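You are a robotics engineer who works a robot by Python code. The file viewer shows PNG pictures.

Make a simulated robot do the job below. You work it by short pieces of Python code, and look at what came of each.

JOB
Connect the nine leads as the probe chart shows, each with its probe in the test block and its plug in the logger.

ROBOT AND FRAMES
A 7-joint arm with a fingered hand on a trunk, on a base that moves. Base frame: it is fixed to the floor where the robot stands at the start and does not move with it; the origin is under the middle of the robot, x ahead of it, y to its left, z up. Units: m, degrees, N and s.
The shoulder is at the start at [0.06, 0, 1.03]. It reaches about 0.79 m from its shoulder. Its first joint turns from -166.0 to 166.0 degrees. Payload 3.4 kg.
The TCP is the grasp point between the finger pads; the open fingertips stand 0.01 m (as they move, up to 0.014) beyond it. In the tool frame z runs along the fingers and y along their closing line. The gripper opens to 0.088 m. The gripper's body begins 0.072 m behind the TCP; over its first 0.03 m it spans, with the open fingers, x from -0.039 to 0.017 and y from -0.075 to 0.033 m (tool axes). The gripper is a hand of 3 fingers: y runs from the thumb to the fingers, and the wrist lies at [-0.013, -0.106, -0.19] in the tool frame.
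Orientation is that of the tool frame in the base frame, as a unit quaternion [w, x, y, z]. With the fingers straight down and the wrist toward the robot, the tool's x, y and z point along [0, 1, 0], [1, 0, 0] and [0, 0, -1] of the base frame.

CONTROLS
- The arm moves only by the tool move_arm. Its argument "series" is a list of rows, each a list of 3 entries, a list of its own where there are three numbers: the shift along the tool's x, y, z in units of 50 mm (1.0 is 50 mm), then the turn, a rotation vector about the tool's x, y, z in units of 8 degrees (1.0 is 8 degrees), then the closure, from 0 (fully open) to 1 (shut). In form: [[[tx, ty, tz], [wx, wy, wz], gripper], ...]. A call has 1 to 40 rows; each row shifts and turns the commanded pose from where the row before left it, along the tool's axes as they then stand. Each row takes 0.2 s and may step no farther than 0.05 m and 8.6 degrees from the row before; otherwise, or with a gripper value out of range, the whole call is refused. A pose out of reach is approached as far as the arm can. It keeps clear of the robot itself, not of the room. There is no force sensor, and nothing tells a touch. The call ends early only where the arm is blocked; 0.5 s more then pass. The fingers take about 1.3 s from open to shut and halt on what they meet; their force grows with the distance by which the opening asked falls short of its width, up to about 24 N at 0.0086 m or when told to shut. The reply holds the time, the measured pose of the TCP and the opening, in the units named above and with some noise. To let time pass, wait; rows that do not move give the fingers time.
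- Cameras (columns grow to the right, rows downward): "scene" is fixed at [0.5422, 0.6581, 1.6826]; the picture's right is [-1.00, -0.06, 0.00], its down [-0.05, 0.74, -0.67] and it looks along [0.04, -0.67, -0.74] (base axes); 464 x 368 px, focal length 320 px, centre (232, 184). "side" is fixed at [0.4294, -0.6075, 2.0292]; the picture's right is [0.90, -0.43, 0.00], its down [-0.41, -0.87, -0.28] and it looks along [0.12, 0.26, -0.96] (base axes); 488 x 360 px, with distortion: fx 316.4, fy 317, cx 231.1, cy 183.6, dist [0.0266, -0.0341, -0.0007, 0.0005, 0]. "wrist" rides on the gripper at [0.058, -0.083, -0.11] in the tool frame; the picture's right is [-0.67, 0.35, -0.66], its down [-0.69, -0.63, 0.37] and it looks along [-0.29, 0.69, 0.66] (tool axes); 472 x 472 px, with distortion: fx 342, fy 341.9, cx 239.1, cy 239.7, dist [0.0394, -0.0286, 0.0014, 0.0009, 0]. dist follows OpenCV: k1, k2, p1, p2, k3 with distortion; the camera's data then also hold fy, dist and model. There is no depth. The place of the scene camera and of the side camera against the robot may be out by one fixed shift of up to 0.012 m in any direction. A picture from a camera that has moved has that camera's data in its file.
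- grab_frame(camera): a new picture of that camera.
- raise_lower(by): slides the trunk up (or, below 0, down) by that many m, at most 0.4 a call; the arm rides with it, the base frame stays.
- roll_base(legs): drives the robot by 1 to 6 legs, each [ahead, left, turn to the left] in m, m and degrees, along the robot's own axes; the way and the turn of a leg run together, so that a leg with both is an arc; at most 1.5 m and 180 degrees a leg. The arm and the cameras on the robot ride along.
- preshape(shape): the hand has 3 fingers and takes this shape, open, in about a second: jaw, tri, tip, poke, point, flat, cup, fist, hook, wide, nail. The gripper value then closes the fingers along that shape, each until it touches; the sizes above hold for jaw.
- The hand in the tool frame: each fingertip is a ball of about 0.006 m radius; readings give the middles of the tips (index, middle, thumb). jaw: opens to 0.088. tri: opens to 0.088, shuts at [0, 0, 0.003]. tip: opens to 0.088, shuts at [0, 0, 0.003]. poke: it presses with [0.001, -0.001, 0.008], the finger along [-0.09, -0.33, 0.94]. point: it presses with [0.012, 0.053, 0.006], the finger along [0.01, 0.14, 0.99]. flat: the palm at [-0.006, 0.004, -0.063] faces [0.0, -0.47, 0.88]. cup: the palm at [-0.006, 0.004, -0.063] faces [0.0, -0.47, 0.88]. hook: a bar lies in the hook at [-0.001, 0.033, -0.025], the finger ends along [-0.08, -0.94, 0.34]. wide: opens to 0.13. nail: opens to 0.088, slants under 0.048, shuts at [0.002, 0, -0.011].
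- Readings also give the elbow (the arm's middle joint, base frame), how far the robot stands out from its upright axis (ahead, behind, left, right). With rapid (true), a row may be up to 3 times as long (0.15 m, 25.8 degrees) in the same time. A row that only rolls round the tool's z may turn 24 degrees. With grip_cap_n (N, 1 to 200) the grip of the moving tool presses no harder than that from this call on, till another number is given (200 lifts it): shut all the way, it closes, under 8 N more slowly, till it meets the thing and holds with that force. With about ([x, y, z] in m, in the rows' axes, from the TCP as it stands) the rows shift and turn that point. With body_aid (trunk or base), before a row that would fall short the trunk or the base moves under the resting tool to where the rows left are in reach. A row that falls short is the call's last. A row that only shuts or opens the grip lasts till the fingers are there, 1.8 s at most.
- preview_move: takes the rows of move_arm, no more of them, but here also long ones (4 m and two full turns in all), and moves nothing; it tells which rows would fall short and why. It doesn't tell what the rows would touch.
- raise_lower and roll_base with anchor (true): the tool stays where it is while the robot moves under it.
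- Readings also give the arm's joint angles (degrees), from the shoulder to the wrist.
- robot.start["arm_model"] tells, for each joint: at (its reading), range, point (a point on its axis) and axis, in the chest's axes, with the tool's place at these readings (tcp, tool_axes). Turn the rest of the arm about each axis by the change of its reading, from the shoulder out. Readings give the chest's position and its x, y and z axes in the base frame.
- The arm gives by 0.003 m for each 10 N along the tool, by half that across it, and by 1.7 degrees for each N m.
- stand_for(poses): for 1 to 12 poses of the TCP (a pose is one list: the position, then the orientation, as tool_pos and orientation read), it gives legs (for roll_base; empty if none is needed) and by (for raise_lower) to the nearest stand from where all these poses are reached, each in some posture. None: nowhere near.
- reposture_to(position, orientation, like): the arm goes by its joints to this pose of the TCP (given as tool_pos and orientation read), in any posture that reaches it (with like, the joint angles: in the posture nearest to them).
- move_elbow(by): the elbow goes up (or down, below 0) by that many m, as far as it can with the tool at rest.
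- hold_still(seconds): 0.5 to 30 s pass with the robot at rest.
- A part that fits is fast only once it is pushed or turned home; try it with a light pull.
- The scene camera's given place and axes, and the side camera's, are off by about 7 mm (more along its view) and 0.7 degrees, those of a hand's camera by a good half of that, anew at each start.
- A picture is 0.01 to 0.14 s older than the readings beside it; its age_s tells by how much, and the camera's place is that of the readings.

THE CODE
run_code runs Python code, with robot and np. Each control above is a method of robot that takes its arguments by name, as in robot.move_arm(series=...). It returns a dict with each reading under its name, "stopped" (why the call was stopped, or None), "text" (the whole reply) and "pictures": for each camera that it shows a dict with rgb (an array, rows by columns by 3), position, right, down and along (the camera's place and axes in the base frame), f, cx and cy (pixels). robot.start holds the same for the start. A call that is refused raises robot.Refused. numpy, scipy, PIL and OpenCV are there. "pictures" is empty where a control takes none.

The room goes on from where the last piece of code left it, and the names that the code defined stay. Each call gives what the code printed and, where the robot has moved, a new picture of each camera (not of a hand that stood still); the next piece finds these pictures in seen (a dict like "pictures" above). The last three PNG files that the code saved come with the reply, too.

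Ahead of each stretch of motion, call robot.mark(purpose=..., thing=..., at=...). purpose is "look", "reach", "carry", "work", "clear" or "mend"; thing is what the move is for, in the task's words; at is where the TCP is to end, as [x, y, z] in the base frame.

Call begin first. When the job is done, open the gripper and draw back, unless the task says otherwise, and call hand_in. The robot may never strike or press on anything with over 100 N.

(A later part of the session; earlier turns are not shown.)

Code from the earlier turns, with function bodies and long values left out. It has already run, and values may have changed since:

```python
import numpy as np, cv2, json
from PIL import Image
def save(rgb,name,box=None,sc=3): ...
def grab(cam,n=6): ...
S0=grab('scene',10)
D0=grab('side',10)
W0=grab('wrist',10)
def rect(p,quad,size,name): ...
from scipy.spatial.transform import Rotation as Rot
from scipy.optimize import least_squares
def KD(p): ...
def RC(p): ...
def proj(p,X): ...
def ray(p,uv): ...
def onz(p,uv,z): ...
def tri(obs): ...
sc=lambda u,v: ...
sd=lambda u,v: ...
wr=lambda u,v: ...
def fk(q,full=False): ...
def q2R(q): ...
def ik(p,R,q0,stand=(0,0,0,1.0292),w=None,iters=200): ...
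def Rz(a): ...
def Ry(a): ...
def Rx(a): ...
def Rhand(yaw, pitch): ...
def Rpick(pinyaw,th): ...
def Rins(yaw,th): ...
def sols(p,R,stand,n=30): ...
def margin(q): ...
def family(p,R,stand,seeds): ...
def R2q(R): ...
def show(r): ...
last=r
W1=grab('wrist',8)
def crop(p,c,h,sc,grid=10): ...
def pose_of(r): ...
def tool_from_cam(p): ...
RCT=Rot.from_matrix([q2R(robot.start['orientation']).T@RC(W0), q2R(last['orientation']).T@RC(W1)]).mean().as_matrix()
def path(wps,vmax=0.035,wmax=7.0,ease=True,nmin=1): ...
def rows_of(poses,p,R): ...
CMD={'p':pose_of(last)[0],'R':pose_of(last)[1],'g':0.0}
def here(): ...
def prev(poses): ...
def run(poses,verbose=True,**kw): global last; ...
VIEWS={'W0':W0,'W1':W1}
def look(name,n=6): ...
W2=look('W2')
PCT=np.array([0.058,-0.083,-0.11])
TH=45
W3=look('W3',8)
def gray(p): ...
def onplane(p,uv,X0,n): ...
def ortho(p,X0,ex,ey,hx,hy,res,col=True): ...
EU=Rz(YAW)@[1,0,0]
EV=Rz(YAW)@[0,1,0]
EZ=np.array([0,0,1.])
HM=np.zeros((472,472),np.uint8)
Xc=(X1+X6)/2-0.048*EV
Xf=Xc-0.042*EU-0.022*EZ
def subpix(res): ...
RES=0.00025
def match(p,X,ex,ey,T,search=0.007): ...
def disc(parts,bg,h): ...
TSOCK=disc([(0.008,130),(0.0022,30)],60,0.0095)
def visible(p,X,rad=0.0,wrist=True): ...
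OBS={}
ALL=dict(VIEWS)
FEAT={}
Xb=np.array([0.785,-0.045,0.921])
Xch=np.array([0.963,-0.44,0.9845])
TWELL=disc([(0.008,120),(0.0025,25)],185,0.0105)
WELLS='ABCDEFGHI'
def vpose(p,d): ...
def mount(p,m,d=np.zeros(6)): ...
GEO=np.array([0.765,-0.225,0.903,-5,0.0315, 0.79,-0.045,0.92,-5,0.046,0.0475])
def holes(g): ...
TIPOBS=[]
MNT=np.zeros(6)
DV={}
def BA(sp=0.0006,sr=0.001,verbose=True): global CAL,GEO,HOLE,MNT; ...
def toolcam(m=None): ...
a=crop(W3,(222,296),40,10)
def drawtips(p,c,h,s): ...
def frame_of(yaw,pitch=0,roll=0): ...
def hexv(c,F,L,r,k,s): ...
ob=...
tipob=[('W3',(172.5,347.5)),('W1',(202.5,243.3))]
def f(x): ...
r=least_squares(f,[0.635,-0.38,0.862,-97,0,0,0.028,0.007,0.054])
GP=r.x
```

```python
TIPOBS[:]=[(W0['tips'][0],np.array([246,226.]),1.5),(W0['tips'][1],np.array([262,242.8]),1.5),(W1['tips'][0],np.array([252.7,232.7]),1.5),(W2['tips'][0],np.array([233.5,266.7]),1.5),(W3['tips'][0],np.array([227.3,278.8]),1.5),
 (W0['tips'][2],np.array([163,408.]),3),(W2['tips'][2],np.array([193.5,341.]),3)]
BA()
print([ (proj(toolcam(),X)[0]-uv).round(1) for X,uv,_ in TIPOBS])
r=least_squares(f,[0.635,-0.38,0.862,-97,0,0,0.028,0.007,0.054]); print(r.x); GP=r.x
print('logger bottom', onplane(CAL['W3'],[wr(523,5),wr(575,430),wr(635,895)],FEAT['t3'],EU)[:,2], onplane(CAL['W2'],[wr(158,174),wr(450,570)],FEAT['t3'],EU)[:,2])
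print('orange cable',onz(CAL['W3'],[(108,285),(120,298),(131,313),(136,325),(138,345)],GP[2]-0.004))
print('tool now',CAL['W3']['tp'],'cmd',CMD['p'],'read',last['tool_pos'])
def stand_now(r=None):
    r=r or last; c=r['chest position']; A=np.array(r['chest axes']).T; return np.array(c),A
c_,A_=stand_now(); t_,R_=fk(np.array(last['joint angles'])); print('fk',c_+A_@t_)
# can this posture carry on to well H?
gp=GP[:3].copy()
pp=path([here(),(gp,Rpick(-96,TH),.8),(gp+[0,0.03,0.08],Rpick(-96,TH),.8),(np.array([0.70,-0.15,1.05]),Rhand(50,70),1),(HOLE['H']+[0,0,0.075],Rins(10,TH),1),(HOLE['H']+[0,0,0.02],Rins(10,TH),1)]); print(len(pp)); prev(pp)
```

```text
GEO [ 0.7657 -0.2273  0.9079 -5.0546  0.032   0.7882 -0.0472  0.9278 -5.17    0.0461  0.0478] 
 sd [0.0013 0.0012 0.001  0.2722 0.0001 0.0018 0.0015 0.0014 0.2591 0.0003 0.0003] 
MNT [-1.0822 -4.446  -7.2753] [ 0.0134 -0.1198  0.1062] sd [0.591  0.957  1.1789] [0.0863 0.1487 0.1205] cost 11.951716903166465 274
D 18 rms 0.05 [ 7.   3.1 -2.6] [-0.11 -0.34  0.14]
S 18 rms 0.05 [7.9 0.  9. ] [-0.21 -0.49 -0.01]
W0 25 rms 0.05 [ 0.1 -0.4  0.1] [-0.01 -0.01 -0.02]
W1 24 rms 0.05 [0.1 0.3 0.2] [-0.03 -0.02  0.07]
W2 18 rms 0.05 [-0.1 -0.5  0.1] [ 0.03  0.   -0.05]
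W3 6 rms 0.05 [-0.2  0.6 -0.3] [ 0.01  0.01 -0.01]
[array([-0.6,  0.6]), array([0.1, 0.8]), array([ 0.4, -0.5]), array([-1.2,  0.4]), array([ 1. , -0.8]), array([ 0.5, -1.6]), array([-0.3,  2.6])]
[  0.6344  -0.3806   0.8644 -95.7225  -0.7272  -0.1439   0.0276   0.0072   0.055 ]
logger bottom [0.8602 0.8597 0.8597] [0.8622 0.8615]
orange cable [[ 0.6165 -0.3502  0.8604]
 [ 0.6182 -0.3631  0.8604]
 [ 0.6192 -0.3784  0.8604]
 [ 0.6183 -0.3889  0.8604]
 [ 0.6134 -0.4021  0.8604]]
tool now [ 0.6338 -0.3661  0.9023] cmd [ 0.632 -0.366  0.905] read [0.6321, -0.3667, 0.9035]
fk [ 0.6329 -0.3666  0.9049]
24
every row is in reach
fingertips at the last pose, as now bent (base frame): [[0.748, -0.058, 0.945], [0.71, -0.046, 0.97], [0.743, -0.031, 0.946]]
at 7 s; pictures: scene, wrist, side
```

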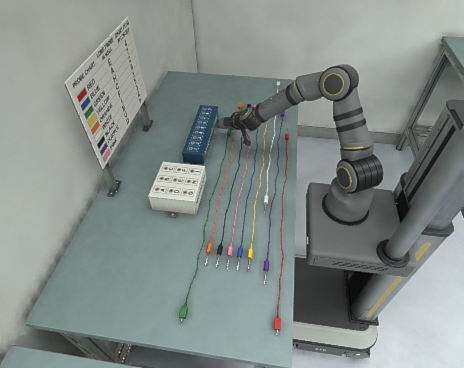

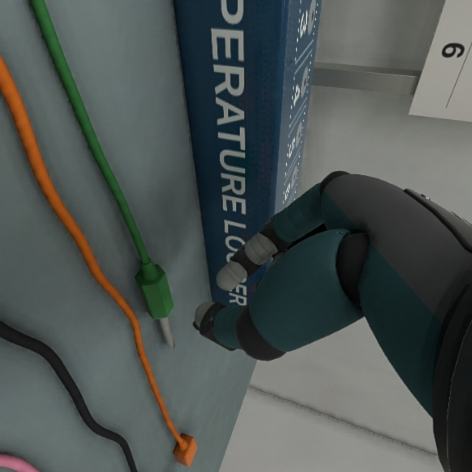

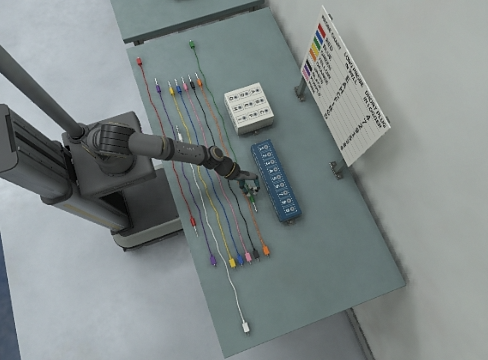

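```python
GT=np.array([0,0,0.003])
OFF=CAL['W3']['tp']-CMD['p']
ZT=0.8582
F=frame_of(-95.8)
Rg=Rot.from_rotvec(-F[:,0]*np.radians(7)).as_matrix()@Rpick(-95.8,TH)
G=GP[:3]-F[:,0]*0.003; G[2]=ZT+0.0083
pg=G-Rg@GT-OFF
print('thumb,index',G+Rg@[0,-0.0145,0],G+Rg@[0,0.0145,0])
run(path([here(),(pg+[0,0,0.018],Rg,0.76),(pg,Rg,0.76)],vmax=0.014))
W4=look('W4',8); print(last['fingertips'],tool_from_cam(W4)[0]-CMD['p'])
def overlay(p,q,c,h,s,lines=(),dots=(),tips=True,grid=10):
    a=crop(p,c,h,s,grid); o=np.array([int(c[0]-h),int(c[1]-h)])
    px=lambda X: tuple(((proj(q,X)[0]-o+.5)*s).round().astype(int).tolist())
    for A,B in lines: cv2.line(a,px(A),px(B),(255,0,255),1,cv2.LINE_AA)
    for A in dots: cv2.drawMarker(a,px(A),(0,255,255),cv2.MARKER_CROSS,9,1)
    if tips:
        qt=toolcam()
        for t_ in p['tips'][[0,2]]:
            uv=proj(qt,t_)[0]; d=np.linalg.norm(t_-qt['position']); cv2.circle(a,tuple(((uv-o+.5)*s).astype(int).tolist()),int(s*342*0.006/d),(0,255,255),1)
    return a
def hexlines(c,F,L=0.0278,r=0.0071,tip=0.055):
    o=[]
    for k in range(6):
        o+=[(hexv(c,F,L,r,k,0),hexv(c,F,L,r,k,1)),(hexv(c,F,L,r,k,0),hexv(c,F,L,r,k+1,0)),(hexv(c,F,L,r,k,1),hexv(c,F,L,r,k+1,1))]
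    return o+[(c+F[:,0]*L/2,c+F[:,0]*tip)]
q=mount(W4,MNT)
Image.fromarray(np.hstack([overlay(W4,q,(218,310),60,7,hexlines(GP[:3],frame_of(*GP[3:6]))),crop(W4,(218,310),60,7)])).save('a.png')
```

```text
thumb,index [ 0.6204 -0.3762  0.8683] [ 0.649  -0.3791  0.8647]
[4 rows] t=8.5 stop=None pos=[ 0.6335 -0.376   0.8717] err_mm=[ 0.1 -0.6  0.4] err_deg=[0.04 0.18 0.01] gap=0.0174 J=[-116.2, -40.9, -138.8, 103.6, -113.3, 31.9, 41.1] cz=1.0302
W4 cam in tool [ 0.0588 -0.0825 -0.1112] rot diff [ 0.08 -0.01  0.03]
[[0.0001, 0.0167, 0.004], [-0.0074, -0.0038, -0.0383], [0.0001, -0.017, 0.0027]] [0.0009 0.0009 0.0005]
at 9 s; pictures: scene, wrist, side, a.png
```

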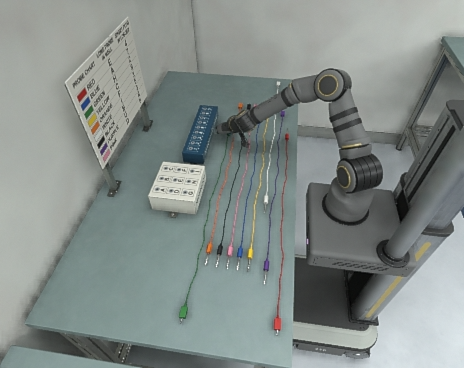

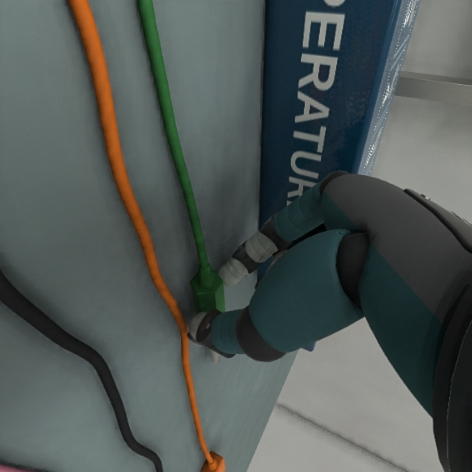

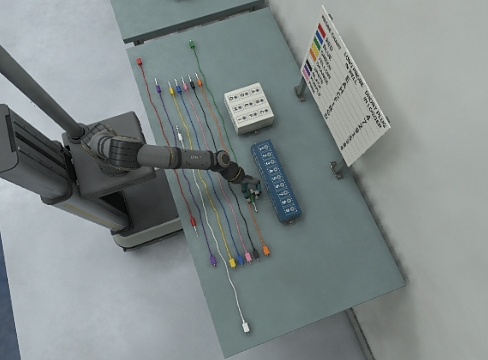

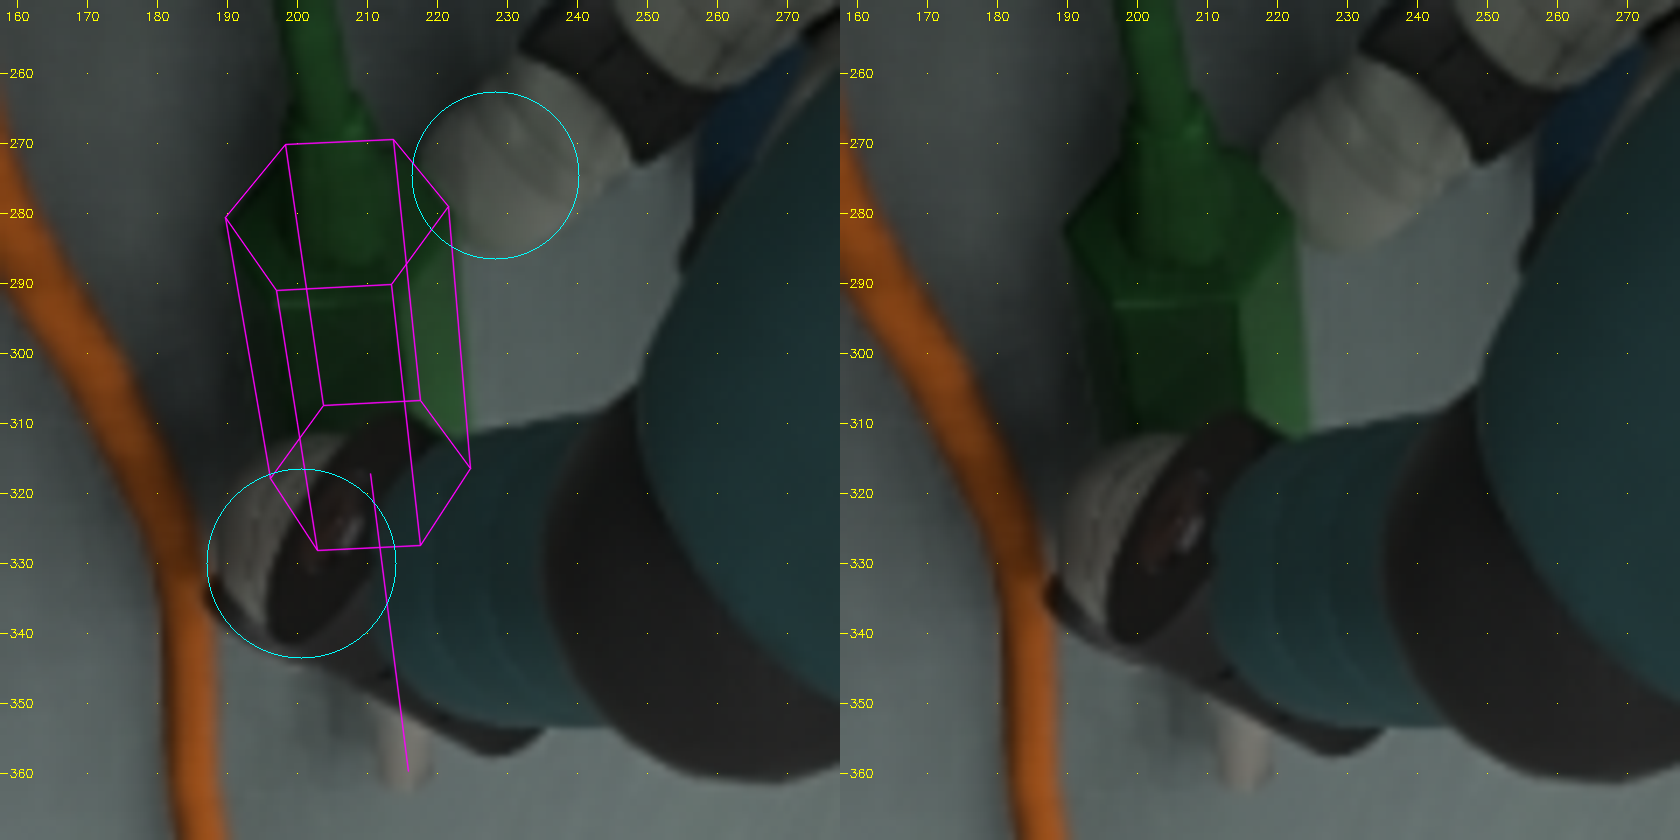

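```python
TT={f:ortho(CAL['W2'],FEAT[f],-EV,-EZ,0.012,0.010,RES,col=False) for f in FEAT if f[0]=='t'}
def addview(name,feats=None,minsc=0.8,search=0.005,verbose=True):
    p=VIEWS[name]; q=mount(p,MNT); n=0
    for f_ in (feats or list(TT)+list(HOLE)):
        if f_ in TT: X=FEAT[f_]; T=TT[f_]; ex,ey,nr,rad=-EV,-EZ,-EU,0.02
        else: X=HOLE[f_]; T=TWELL if f_ in WELLS else TSOCK; ex,ey,nr,rad=-EV,-EU,EZ,0.012
        d=q['position']-X
        if d@nr/np.linalg.norm(d)<0.3 or not visible(q,X,rad): continue
        uv,s_,Xm=match(q,X,ex,ey,T,search)
        if s_>minsc: OBS[name,f_]=(uv,0.3); n+=1
        if verbose: print(' ',f_,round(float(s_),2),None if Xm is None else ((Xm-X)*1000).round(1),end=';')
    print(); return n
addview('W4'); BA()
q=CAL['W4']
ob+=[('W4',(3,0),(196.8,293)),('W4',(2,0),(214.2,292.3)),('W4',(1,0),(222.7,281.3)),('W4',(4,0),(189.5,282.3))]; tipob.append(('W4',(215.5,361.5)))
r=least_squares(f,GP); print(r.x,r.fun.round(1)); GP=r.x
for t_ in W4['tips'][[0,2]]: print(q['tp']+q['tR']@t_)
oc=onz(CAL['W3'],[(108,285),(120,298),(131,313),(136,325),(138,345)],GP[2]-0.0042); print(oc,proj(q,oc))
print(q['tp']-CMD['p'])
```

```text
t2 0.88 [0.  0.5 0.6];  t3 0.96 [0.1 0.6 0.6];  t4 0.97 [0.  0.5 0.6];
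GEO [ 0.7657 -0.2272  0.9081 -5.0605  0.0319  0.7881 -0.0471  0.928  -5.1577  0.0461  0.0478] 
 sd [0.0013 0.0012 0.001  0.2698 0.0001 0.0017 0.0014 0.0013 0.2584 0.0003 0.0003] 
MNT [-1.2082 -4.363  -7.081 ] [-0.0101 -0.0994  0.0914] sd [0.5665 0.9424 1.1524] [0.0798 0.1438 0.1188] cost 12.48140491891834 286
D 18 rms 0.05 [ 7.   3.2 -2.9] [-0.11 -0.34  0.14]
S 18 rms 0.05 [ 7.9 -0.3  9.2] [-0.2  -0.49 -0.01]
W0 25 rms 0.05 [ 0.1 -0.4  0. ] [-0.02 -0.   -0.02]
W1 24 rms 0.05 [0.1 0.4 0.1] [-0.03 -0.02  0.07]
W2 18 rms 0.06 [-0.1 -0.4  0.2] [ 0.03 -0.   -0.04]
W3 6 rms 0.07 [-0.1  0.8 -0.1] [ 0.02  0.   -0.01]
W4 3 rms 0.04 [-0.1 -0.3 -0.3] [-0.  0. -0.]
[  0.6342  -0.3802   0.8647 -95.0719  -0.3328   0.0355   0.0272   0.0073   0.0565] [-0.6  1.2 -0.1  1.8 -0.3  0.7 -0.1  0.7 -0.3  0.8 -0.1  0.5 -0.1  0.  -0.3  0.3  0.2 -0.1  0.   0.3  0.6  0.  -0.5 -0.4  0.  -0.2  0.8 -1.   0.4 -1.1  0.2
 -1.7  0.5 -1.2 -0.1  0.3  0.7  0.1  0.6 -0.7]
[ 0.6501 -0.3791  0.8665]
[ 0.617  -0.3749  0.8716]
[[ 0.6166 -0.3501  0.8605]
 [ 0.6184 -0.3631  0.8605]
 [ 0.6194 -0.3783  0.8605]
 [ 0.6185 -0.3889  0.8605]
 [ 0.6136 -0.4021  0.8605]] [[166.1354 287.4125]
 [175.2987 302.4718]
 [183.2049 319.4861]
 [186.0598 332.7412]
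 [185.0957 354.317 ]]
[0.0008 0.0006 0.0002]
at 9 s; pictures: none, as the robot has not moved
```

```python
p1=CMD['p']+[0.0008,0,-0.0028]
run([(p1,CMD['R'],0.76),(p1,CMD['R'],1.0)])
W5=look('W5',8); print(last['fingertips'],tool_from_cam(W5)[0]-CMD['p'])
q=mount(W5,MNT)
Image.fromarray(np.hstack([overlay(W5,q,(218,310),60,7,hexlines(GP[:3],frame_of(*GP[3:6]))),crop(W5,(218,310),60,7)])).save('a.png')
```

```text
[2 rows] t=10.1 stop=None pos=[ 0.6352 -0.3749  0.8705] err_mm=[1.  0.5 2. ] err_deg=[-0.13 -0.03 -0.07] gap=0.004 J=[-115.0, -42.3, -136.9, 103.3, -114.6, 33.2, 41.0] cz=1.0301
W5 cam in tool [ 0.0563 -0.0815 -0.1094] rot diff [ 0.09  0.08 -0.06]
[[0.0, 0.0099, 0.0042], [-0.0068, -0.0028, -0.0451], [-0.0008, -0.0092, 0.002]] [ 0.0026 -0.0012  0.0027]
at 10 s; pictures: scene, wrist, side, a.png
```

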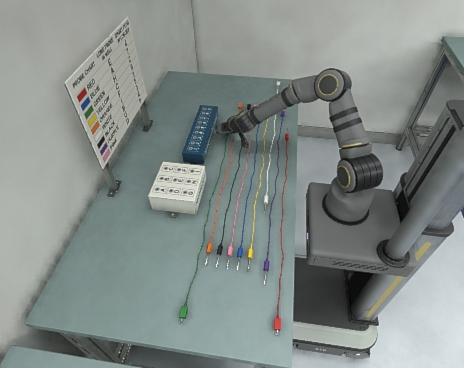

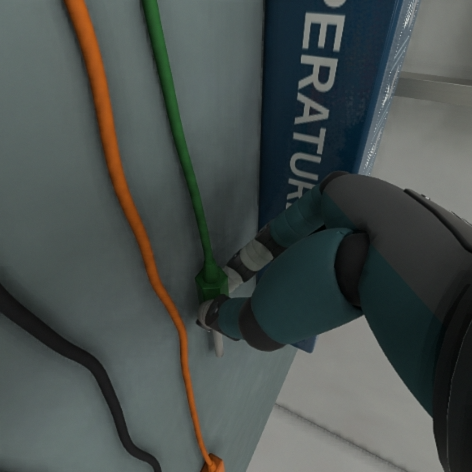

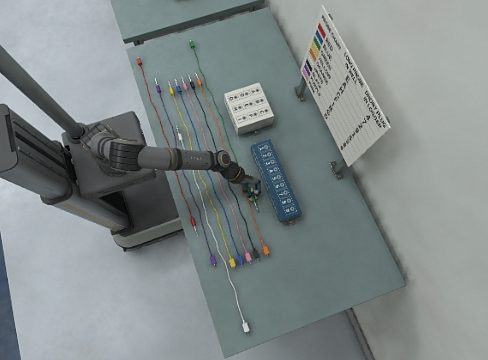

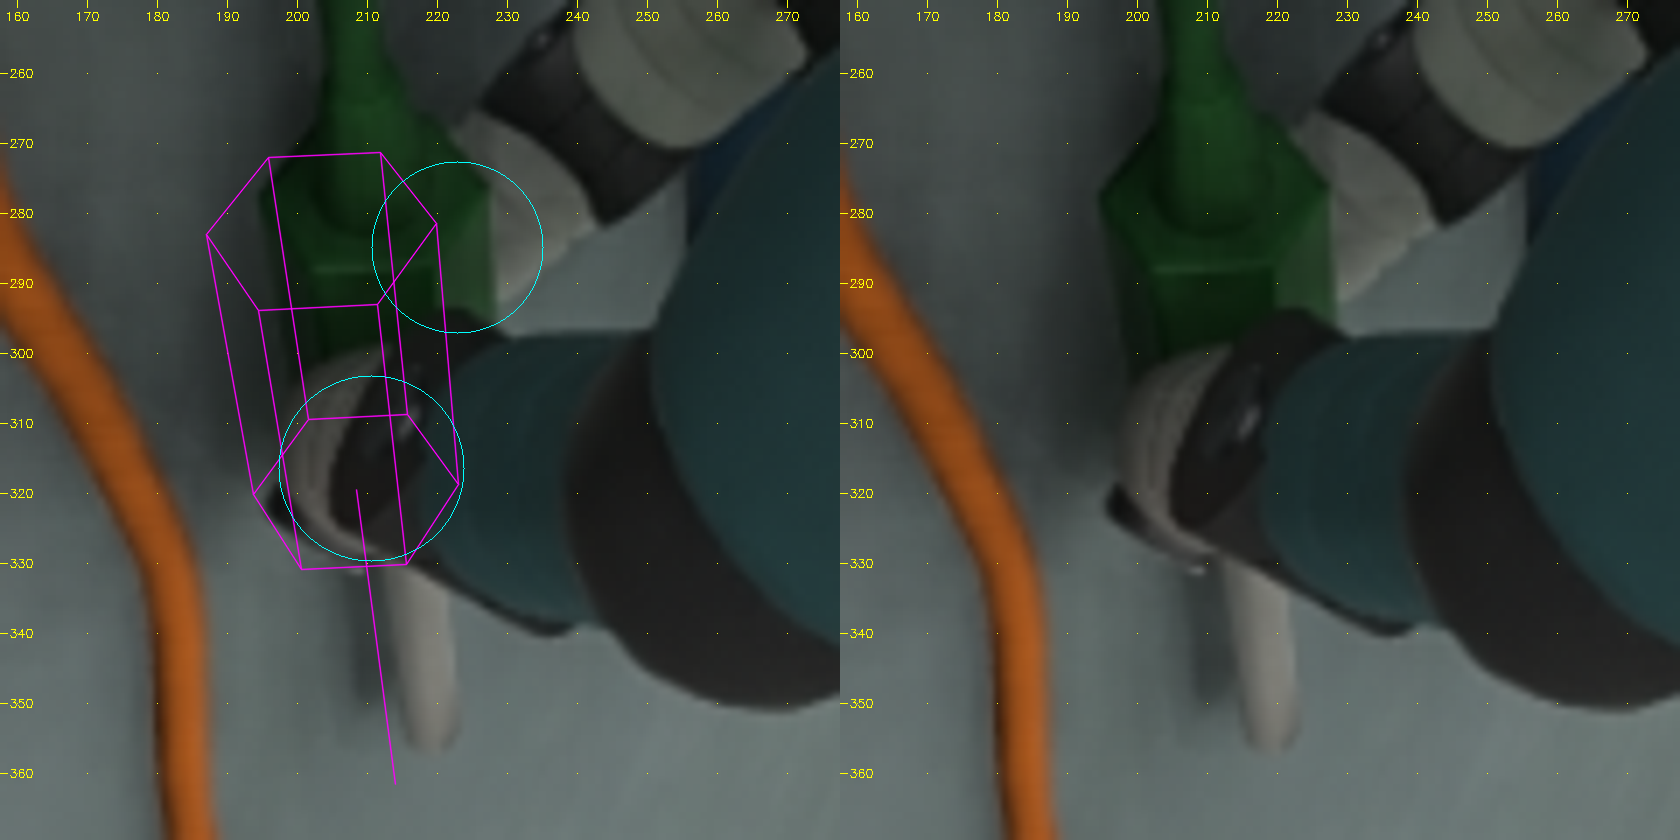

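```python
addview('W5'); BA(verbose=False); q=CAL['W5']; print('tool',q['tp'],q['tp']-CMD['p'])
ob5=[((3,0),(202.3,288)),((2,0),(220,287.3)),((1,0),(227.3,276.3)),((4,0),(194.3,278)),((0,0),(218.8,266.3))]
def f5(x):
    F=frame_of(x[3],x[4],x[5]); o=[proj(q,hexv(x[:3],F,0.0276,0.0072,*ks))[0]-uv for ks,uv in ob5]
    o+=[proj(q,x[:3]+F[:,0]*0.055)[0]-(219,355.5)]; return np.concatenate(o)
r=least_squares(f5,GP[:6]); print(r.x,r.fun.round(1),np.sqrt(np.diag(np.linalg.inv(r.jac.T@r.jac)))*0.4)
c=r.x[:3]; F=frame_of(*r.x[3:6]); print('centre in tool',q['tR'].T@(c-q['tp']),'dir',q['tR'].T@F[:,0])
for t_ in W5['tips'][[0,2]]: print('tip in probe frame',F.T@(q['tp']+q['tR']@t_-c), q['tp']+q['tR']@t_)
q4=CAL['W4']; print('cam move',q['position']-q4['position'])
S2=grab('scene',8); D2=grab('side',8)
Image.fromarray(np.hstack([crop(S2,(232,130),25,14),crop(D2,(250,195),25,14)])).save('a.png')
```

```text
t3 0.96 [-0.1 -1.1  0.5];  t4 0.97 [-0.1 -1.   0.5];
GEO [ 0.7655 -0.2273  0.9083 -5.0349  0.0319  0.7879 -0.0473  0.9281 -5.1555  0.0461  0.0478] 
 sd [0.0012 0.0012 0.0009 0.2702 0.0001 0.0017 0.0014 0.0013 0.2582 0.0003 0.0003] 
MNT [-1.0743 -4.4407 -7.1769] [-0.0116 -0.1298  0.1037] sd [0.5607 0.9456 1.1501] [0.0773 0.1436 0.1184] cost 13.801765591000793 296
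tool [ 0.6369 -0.3759  0.8709] [ 0.0027 -0.0006  0.0024]
[  0.6388  -0.3805   0.8654 -94.9442   0.031   -0.98  ] [ 0.3  0.5 -0.6  0.2 -0.1 -0.3  0.3 -0.2  0.  -0.2 -0.   0.1] [0.0007 0.0013 0.0006 0.3194 0.2693 0.7329]
centre in tool [0.0006 0.003  0.0068] dir [-0.7058  0.0143  0.7083]
tip in probe frame [-0.0013  0.0072  0.0015] [ 0.6461 -0.3799  0.8667]
tip in probe frame [-0.0025 -0.0116  0.0056] [ 0.6276 -0.377   0.8711]
cam move [ 0.0026 -0.0006 -0.0016]
at 10 s; pictures: a.png
```

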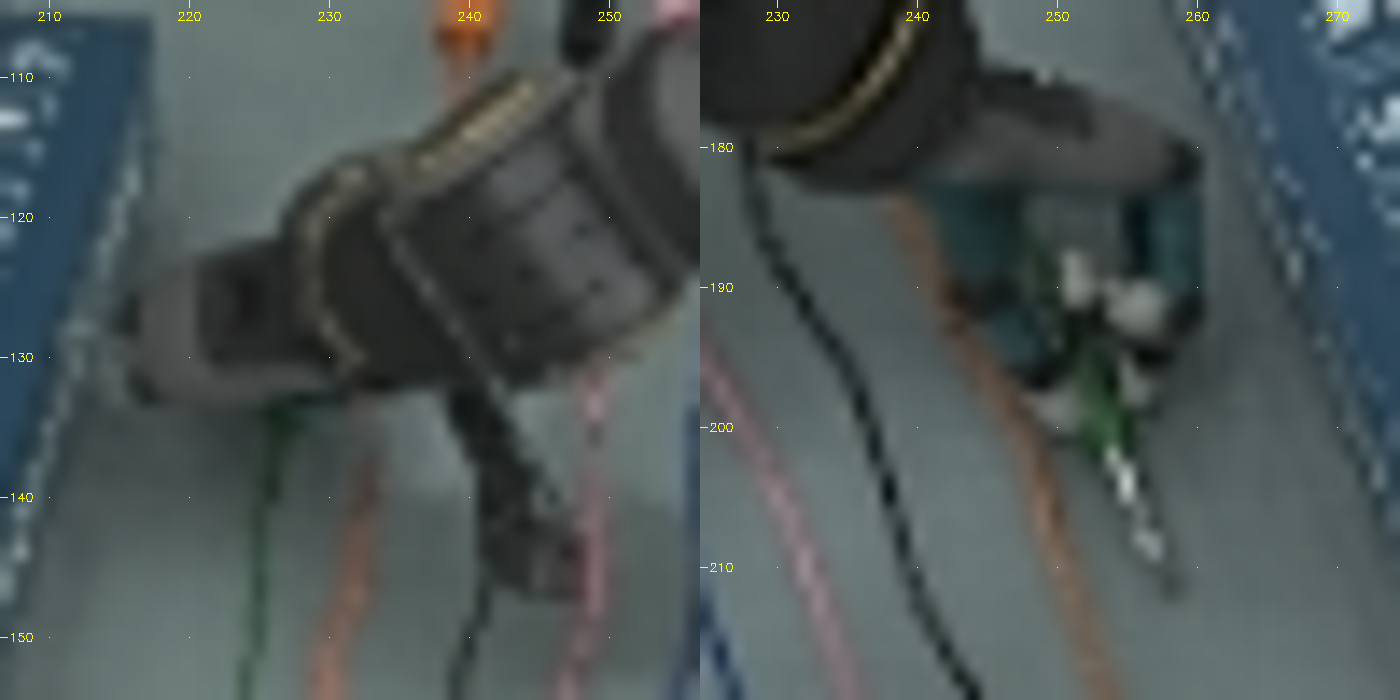

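```python
robot.mark(purpose='carry',thing='probe of the green lead',at=(HOLE['H']+[0,0,0.019]).round(3).tolist())
p0=CMD['p'].copy(); R0=CMD['R']
run([(p0+[0,0,0.006],R0,1),(p0+[0,0.002,0.018],R0,1),(p0+[0,0.006,0.036],R0,1)])
W6=look('W6',8); print(last['fingertips'],tool_from_cam(W6)[0]-CMD['p'])
Image.fromarray(np.hstack([crop(W5,(218,310),60,7),crop(W6,(218,310),60,7)])).save('a.png')
```

```text
[3 rows] t=11.3 stop=None pos=[ 0.6348 -0.3706  0.9032] err_mm=[ 0.6 -1.2 -1.3] err_deg=[0.11 0.1  0.03] gap=0.0 J=[-108.0, -41.4, -126.6, 103.7, -107.9, 37.0, 31.4] cz=1.028
W6 cam in tool [ 0.0578 -0.0808 -0.1089] rot diff [-0.1   0.14 -0.03]
[[0.0033, -0.0043, 0.0008], [-0.0068, -0.0024, -0.04], [-0.006, 0.0016, -0.0007]] [ 0.0025 -0.0025 -0.0018]
at 11 s; pictures: scene, wrist, side, a.png
```

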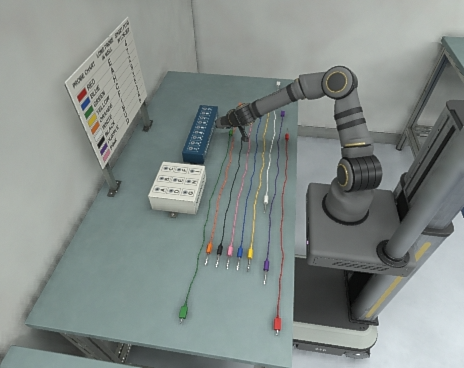

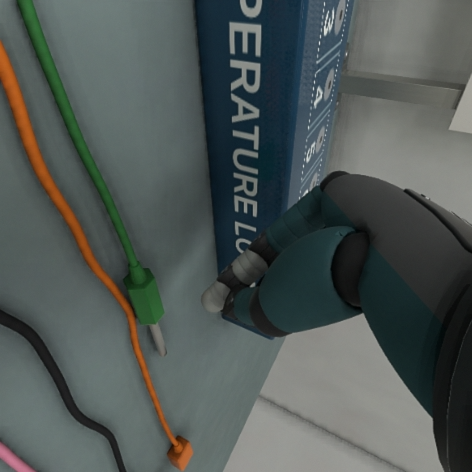

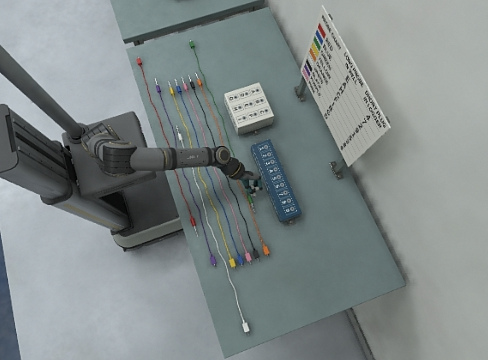

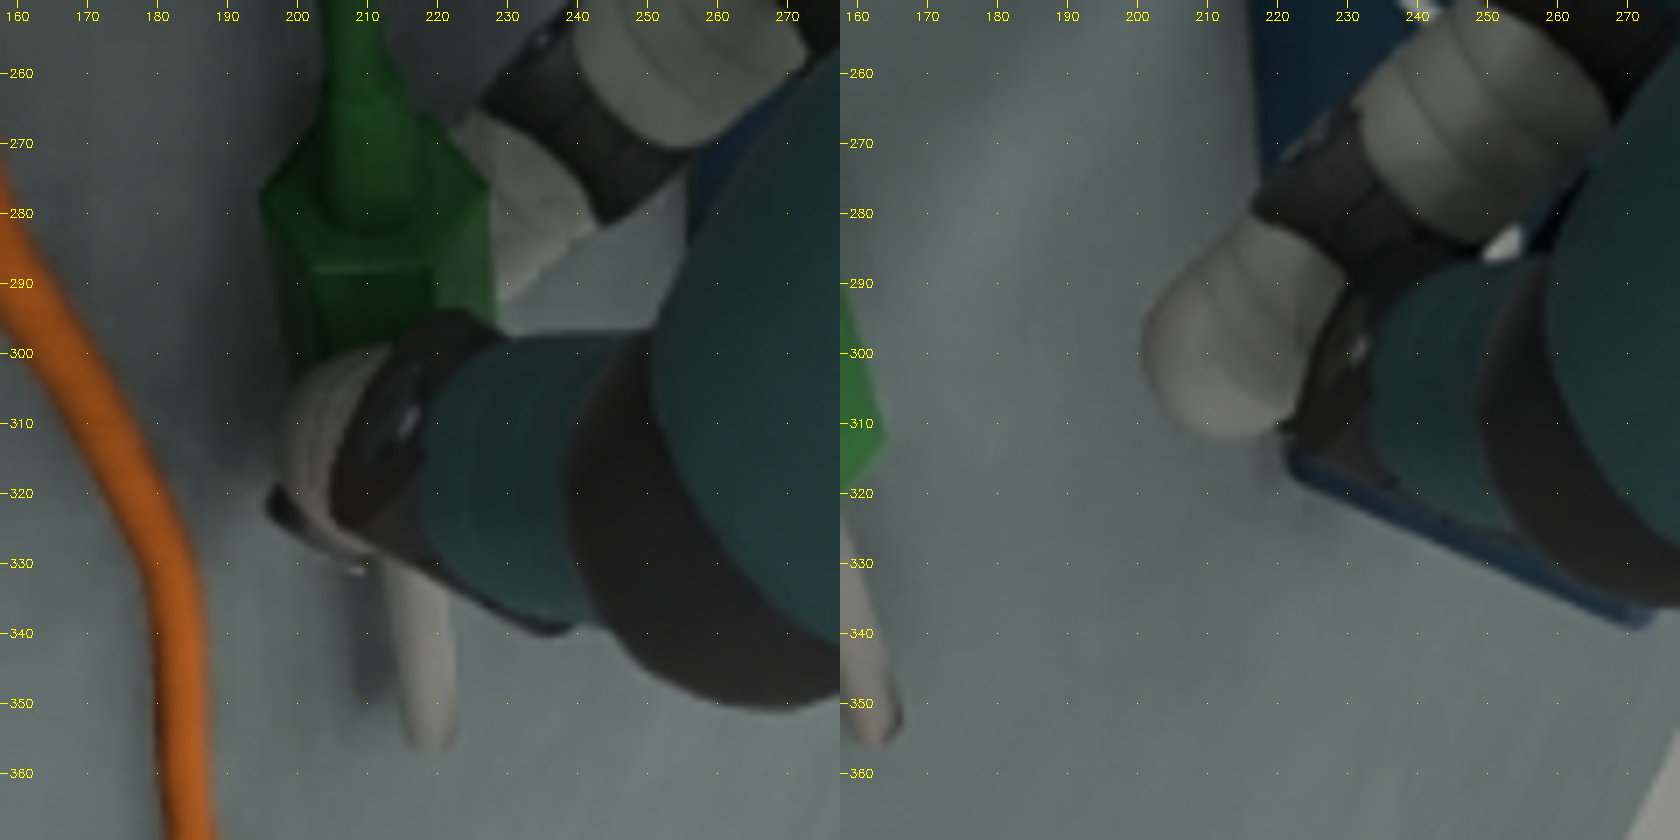

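```python
from scipy.ndimage import map_coordinates, gaussian_filter
DIM={'probe':dict(L=0.0276,r=0.0072,pin=0.0412,pr=0.0021),'plug':dict(L=0.028,W=0.016,H=0.012,pin=0.014,pr=0.002)}
def section(kind,d):
    if kind=='probe': return np.array([[d['r']*np.cos(a),d['r']*np.sin(a)] for a in np.radians(np.arange(6)*60)])
    return np.array([[1,-1],[1,1],[-1,1],[-1,-1]])*[d['W']/2,d['H']/2]
def edges(kind,c,F,cam,d=None):
    """visible edges as (A,B,tag) in world"""
    d=d or DIM[kind]; S=section(kind,d); n=len(S); L=d['L']; C=F.T@(cam-c); out=[]
    fv=[]
    for k in range(n):
        a,b=S[k],S[(k+1)%n]; nr=np.array([b[1]-a[1],a[0]-b[0]]); fv.append((C[1:]-a)@nr/np.linalg.norm(nr)/np.linalg.norm(C))
    rear=C[0]<-L/2; front=C[0]>L/2
    V=lambda k,s: c+F@np.r_[s*L/2,S[k%n]]
    for k in range(n):
        if fv[k]>0 or fv[k-1]>0: out.append((V(k,-1),V(k,1),'l%d'%k))
        if fv[k]>0 or rear: out.append((V(k,-1),V(k+1,-1),'r%d'%k))
        if fv[k]>0 or front: out.append((V(k,1),V(k+1,1),'f%d'%k))
    s=np.cross(F[:,0],cam-c); s/=np.linalg.norm(s)
    for sg in(1,-1): out.append((c+F[:,0]*L/2+sg*s*d['pr'],c+F[:,0]*(L/2+d['pin']-0.002)+sg*s*d['pr'],'p%d'%sg))
    return out
def occl(kind,c,F,q,d=None):
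    d=d or DIM[kind]; L=d['L']; S=section(kind,d); C=F.T@(q['position']-c)
    V=np.array([c+F@np.r_[s*L/2,v] for s in(-1,1) for v in S]); body=cv2.convexHull(proj(q,V).astype(np.float32))
    ring=lambda x,r:[c+F@[x,r*np.cos(a),r*np.sin(a)] for a in np.linspace(0,6.28,12)]
    rel=cv2.convexHull(proj(q,ring(-L/2,0.0043)+ring(-L/2-0.014,0.0036)).astype(np.float32)) if C[0]<-L/2 else None
    pin=cv2.convexHull(proj(q,ring(L/2,0.0028)+ring(L/2+d['pin'],0.0028)).astype(np.float32)) if C[0]>L/2 else None
    return body,rel,pin
def limg(p):
    if 'li' not in p: p['li']=gaussian_filter(np.sqrt(p['f32']+4),(0.5,0.5,0))
    return p['li']
def findedges(kind,c,F,q,p,rng,mask=None,d=None):
    im=limg(p); body,rel,pin=occl(kind,c,F,q,d); out=[]; ts=np.arange(-rng-.5,rng+.51,0.25)
    for A,B,tag in edges(kind,c,F,q['position'],d):
        a,b=proj(q,[A,B]); l=np.linalg.norm(b-a)
        if l<4: continue
        e=(b-a)/l; nr=np.array([-e[1],e[0]]); m=max(1,int((l-3)/2))
        for t in (1.5+(l-3)*(np.arange(m)+.5)/m)/l:
            u=proj(q,A+(B-A)*t)[0]; ut=(float(u[0]),float(u[1]))
            if not(rng+2<u[0]<im.shape[1]-rng-3 and rng+2<u[1]<im.shape[0]-rng-3): continue
            if mask is not None and mask[int(u[1]+.5),int(u[0]+.5)]: continue
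            if tag[0]=='p':
                if pin is None and cv2.pointPolygonTest(body,ut,True)>-1.5: continue
            elif (rel is not None and cv2.pointPolygonTest(rel,ut,True)>-0.5) or (pin is not None and cv2.pointPolygonTest(pin,ut,True)>-0.5): continue
            pr=0
            for o in(-1,0,1):
                P=u+o*e+ts[:,None]*nr; pr=pr+np.stack([map_coordinates(im[...,k],[P[:,1],P[:,0]],order=1) for k in range(3)],1)/3
            g=np.linalg.norm(pr[4:]-pr[:-4],axis=1); tt=ts[2:-2]
            gw=g*np.exp(-0.5*(tt/(rng*0.9))**2); i=np.argmax(gw)
            while 0<i<len(g)-1 and (g[i+1]>g[i] or g[i-1]>g[i]): i+= 1 if g[i+1]>g[i] else -1
            if i in(0,len(g)-1) or g[i]<0.22: continue
            w=g>=0; lo=max(0,i-3); hi=min(len(g),i+4); ww=np.clip(g[lo:hi]-0.6*g[i],0,None)
            out.append((tag,t,u+nr*(ww@tt[lo:hi]/ww.sum()),nr,min(1,g[i]/0.8)))
    return out
def edgefit(kind,views,x0,par,prior=None,extra=None,rngs=(4,3,2,1.5)):
    """views: list of (q,p,mask). par(x)->(c,F,d)"""
    x=np.array(x0,float)
    for rng in rngs:
        c,F,d=par(x); E=[findedges(kind,c,F,q,p,rng,m,d) for q,p,m in views]
        def res(x):
            c,F,d=par(x); o=[]
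            for (q,p,m),Ev in zip(views,E):
                D={t:(A,B) for A,B,t in edges(kind,c,F,q['position'],d)}
                if not Ev: continue
                ok=np.array([e[0] in D for e in Ev])
                P=proj(q,[D[e[0]][0]+(D[e[0]][1]-D[e[0]][0])*e[1] if e[0] in D else c for e in Ev])
                o.append(ok*((P-[e[2] for e in Ev])*[e[3] for e in Ev]).sum(1)*[e[4] for e in Ev]/0.5)
            if extra: o.append(extra(c,F,d))
            if prior is not None: o.append((x-x0)/np.array(prior))
            return np.concatenate(o)
        r=least_squares(res,x,x_scale=np.array(prior) if prior is not None else 1.0,loss='cauchy',f_scale=1.5); x=r.x
    sd=np.sqrt(np.diag(np.linalg.pinv(r.jac.T@r.jac)))
    return x,sd,float(np.median(np.abs(r.fun))*0.5),sum(map(len,E))
def ovl(kind,c,F,q,p,h=45,s=8,d=None,tips=False,dots=(),ctr=None):
    d=d or DIM[kind]; ctr=proj(q,c+F[:,0]*d['pin']*0.3)[0] if ctr is None else ctr
    pp=dict(p); 
    box=p['f32'][max(0,int(ctr[1]-h)):int(ctr[1]+h),max(0,int(ctr[0]-h)):int(ctr[0]+h)]
    pp['rgb']=np.clip((p['f32']/max(90,np.percentile(box,99)))**0.8*240,0,255).astype(np.uint8)
    return overlay(pp,q,ctr,h,s,[(A,B) for A,B,_ in edges(kind,c,F,q['position'],d)],[c+F[:,0]*(d['L']/2+d['pin'])]+list(dots),tips)
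addview('W6'); BA(verbose=False)
def parplug(x): return x[:3],frame_of(x[3]),dict(DIM['plug'],L=x[4],W=x[5],H=x[6])
vs=[(CAL[k],VIEWS[k],None) for k in('W2','W3','W6')]
x,sd_,e,n=edgefit('plug',vs,[0.598,-0.571,0.8645,-96,0.028,0.016,0.012],parplug,[.01,.01,.003,5,.003,.003,.003]); print(x,sd_,e,n); OP=x
c,F,d=parplug(x)
Image.fromarray(np.hstack([ovl('plug',c,F,q,p,25,10,d) for q,p,_ in vs])).save('a.png')
Image.fromarray(np.hstack([ovl('plug',c,F,CAL[k],ALL[k],25,14,d) for k in('S','D')])).save('b.png')
```

```text
t2 0.96 [-0.1 -1.5 -0.3];  t3 0.97 [-0.1 -1.5 -0.3];  t4 0.97 [-0.1 -1.6 -0.2];  t5 0.96 [-0.1 -1.6 -0.1];
GEO [ 0.7653 -0.2275  0.9084 -5.0532  0.0319  0.7878 -0.0475  0.9282 -5.1782  0.046   0.0478] 
 sd [0.0012 0.0012 0.0009 0.2696 0.0001 0.0017 0.0015 0.0013 0.2575 0.0003 0.0003] 
MNT [-0.9755 -4.5329 -7.3917] [ 0.003  -0.1305  0.1239] sd [0.5579 0.9499 1.1548] [0.0758 0.1436 0.1177] cost 15.937029963901955 310
[  0.5957  -0.5719   0.8651 -93.357    0.0299   0.0163   0.011 ] [0.0001 0.0007 0.0002 0.436  0.0007 0.0002 0.0002] 0.3320928316221899 130
at 11 s; pictures: a.png, b.png
```

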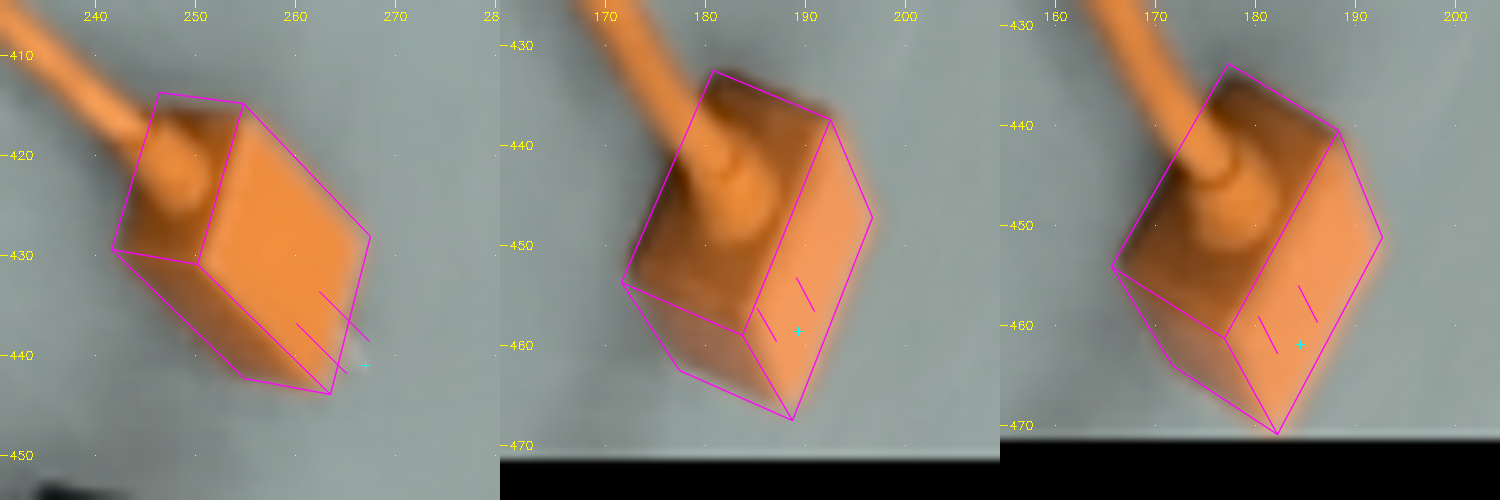

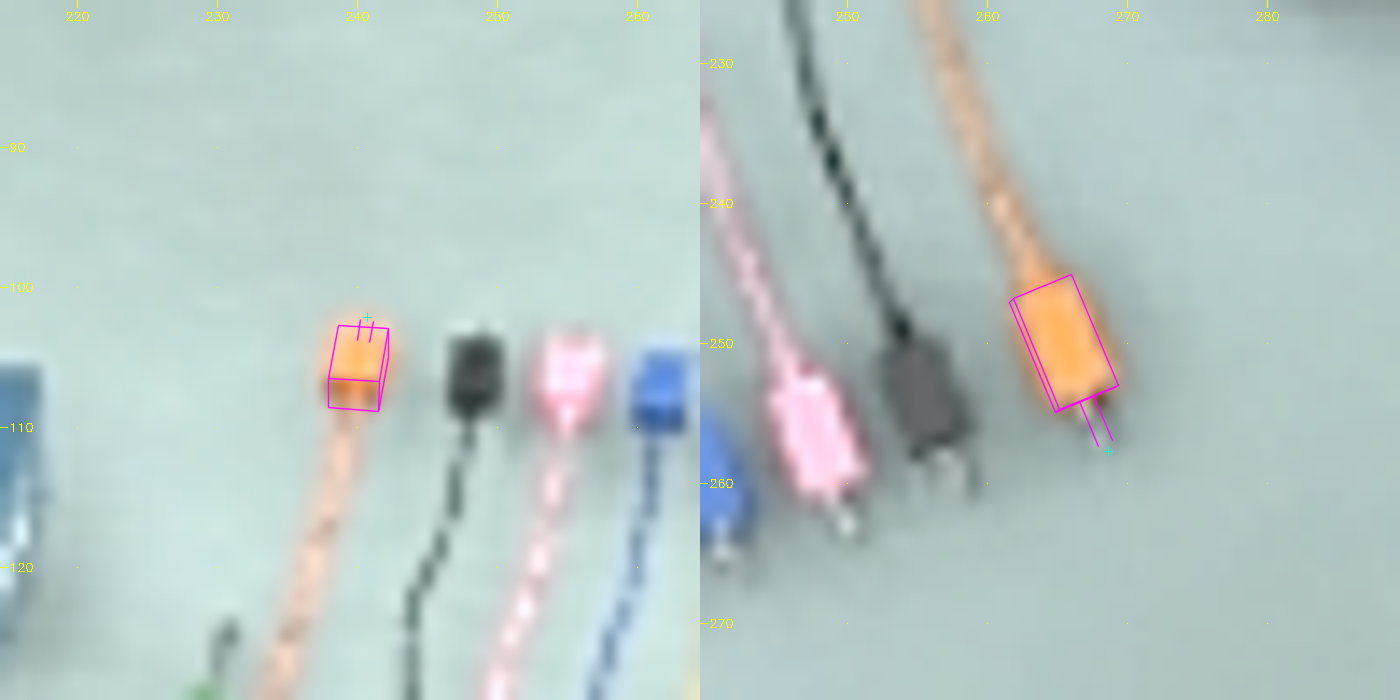

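```python
DIM['plug'].update(L=0.029,W=0.016,H=0.011)
ZT=0.859
OFF=np.array([0.0015,0,-0.001])
robot.mark(purpose='reach',thing='plug of the orange lead',at=[0.596,-0.568,0.867])
Rg=Rpick(-94,TH); F=frame_of(-94)
G=np.r_[OP[:2],ZT+0.006]-F[:,0]*0.002
ph=G-Rg@GT-OFF+[0,0.006,0.025]
pp=path([here()[:2]+(0.72,),(ph+[0.008,0.05,0.016],Rg,0.72),(ph,Rg,0.72)]); prev(pp); run(pp)
W7=look('W7',8); print(last['fingertips'],tool_from_cam(W7)[0]-CMD['p'])
q=mount(W7,MNT)
x,sd_,e,n=edgefit('plug',[(q,W7,None)],[*OP[:3],-94,0.029,0.016,0.011],parplug,[.003,.003,.0007,5,.002,.001,.001]); print(x,sd_,e,n)
c,F,d=parplug(x)
Image.fromarray(ovl('plug',c,F,q,W7,60,8,d,True)).save('a.png')
```

```text
every row is in reach
fingertips at the last pose, as now bent (base frame): [[0.592, -0.561, 0.89], [0.594, -0.54, 0.926], [0.597, -0.567, 0.897]]
[7 rows] t=13.4 stop=None pos=[ 0.5942 -0.5656  0.8938] err_mm=[-0.3 -3.8  0.7] err_deg=[-0.07  0.16 -0.27] gap=0.0232 J=[-97.0, -63.7, -125.6, 71.2, -91.2, 19.1, -12.1] cz=1.0284
W7 cam in tool [ 0.0595 -0.0833 -0.1108] rot diff [0.13 0.11 0.01]
[[0.0012, 0.0182, 0.0043], [-0.0074, -0.0035, -0.0402], [-0.0005, -0.0185, 0.0022]] [-0.0001 -0.002   0.0003]
[  0.5948  -0.5704   0.8648 -90.7757   0.0284   0.0162   0.0107] [0.0007 0.0013 0.0007 0.4027 0.0004 0.0002 0.0002] 0.32242910453240653 96
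at 13 s; pictures: scene, wrist, side, a.png
```

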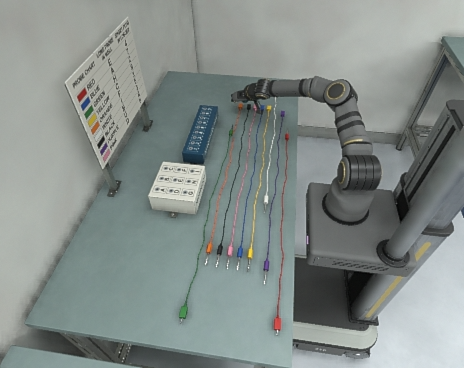

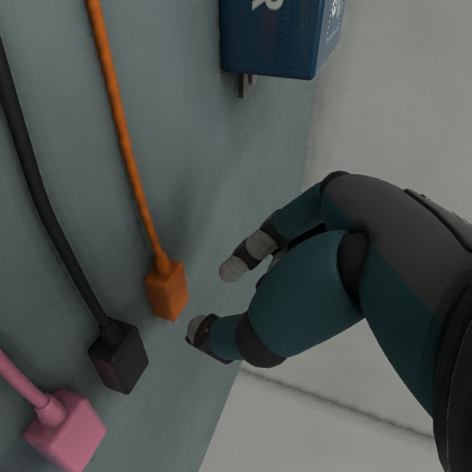

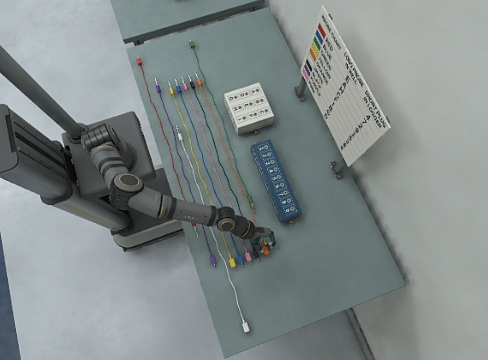

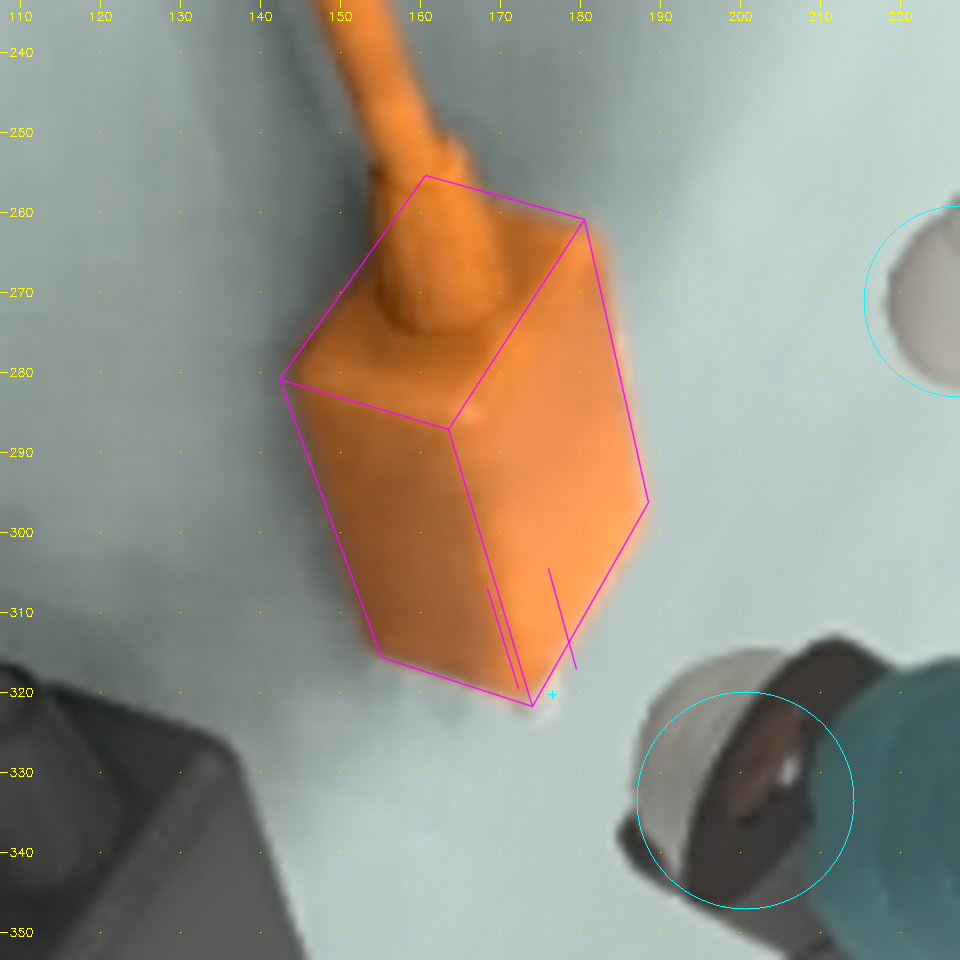

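```python
def edges(kind,c,F,cam,d=None):
    d=d or DIM[kind]; rho=d.get('rho',0.0); L=d['L']-2*rho; C=F.T@(cam-c); out=[]
    S=section(kind,dict(d,r=d.get('r',0)-rho/0.866,W=d.get('W',0)-2*rho,H=d.get('H',0)-2*rho)); n=len(S)
    N=[]
    for k in range(n):
        a,b=S[k],S[(k+1)%n]; nr=np.array([0,b[1]-a[1],a[0]-b[0]]); N.append(nr/np.linalg.norm(nr))
    V=lambda k,s: np.r_[s*L/2,S[k%n]]; ex=np.array([1.,0,0])
    def add(A,B,n1,n2,tag):
        v=C-(A+B)/2; v1,v2=v@n1>rho,v@n2>rho
        if not(v1 or v2): return
        m=n1+n2; m/=np.linalg.norm(m)
        if not(v1 and v2):
            s=np.cross(B-A,v); s/=np.linalg.norm(s); m=s*np.sign(s@m)
        out.append((c+F@(A+rho*m),c+F@(B+rho*m),tag))
    for k in range(n):
        add(V(k,-1),V(k,1),N[k],N[k-1],'l%d'%k); add(V(k,-1),V(k+1,-1),N[k],-ex,'r%d'%k); add(V(k,1),V(k+1,1),N[k],ex,'f%d'%k)
    s=np.cross(F[:,0],cam-c); s/=np.linalg.norm(s); L=d['L']
    for sg in(1,-1): out.append((c+F[:,0]*L/2+sg*s*d['pr'],c+F[:,0]*(L/2+d['pin']-0.002)+sg*s*d['pr'],'p%d'%sg))
    return out
DIM['plug'].update(rho=0.0012,L=0.028,W=0.0165,H=0.0115)
q=mount(W7,MNT)
x,sd_,e,n=edgefit('plug',[(q,W7,None)],[*OP[:3],-94,0.028,0.0165,0.0115],parplug,[.003,.003,.0007,5,.002,.001,.001]); print(x,sd_,e,n)
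x2=edgefit('plug',[(CAL[k],VIEWS[k],None) for k in('W2','W3','W6')]+[(q,W7,None)],x,parplug,[.003,.003,.002,5,.002,.001,.001]); print(x2)
c,F,d=parplug(x)
Image.fromarray(ovl('plug',c,F,q,W7,45,8,d,True)).save('a.png')
```

```text
[  0.5946  -0.5702   0.8649 -90.6662   0.0291   0.0168   0.0114] [0.0007 0.0012 0.0006 0.4434 0.0004 0.0002 0.0002] 0.33337735930892476 90
(array([  0.5958,  -0.5725,   0.864 , -93.0964,   0.0277,   0.0168,   0.0122]), array([0.0001, 0.0002, 0.0001, 0.3504, 0.0003, 0.0001, 0.0001]), 0.23977749490215117, 177)
at 13 s; pictures: a.png
```

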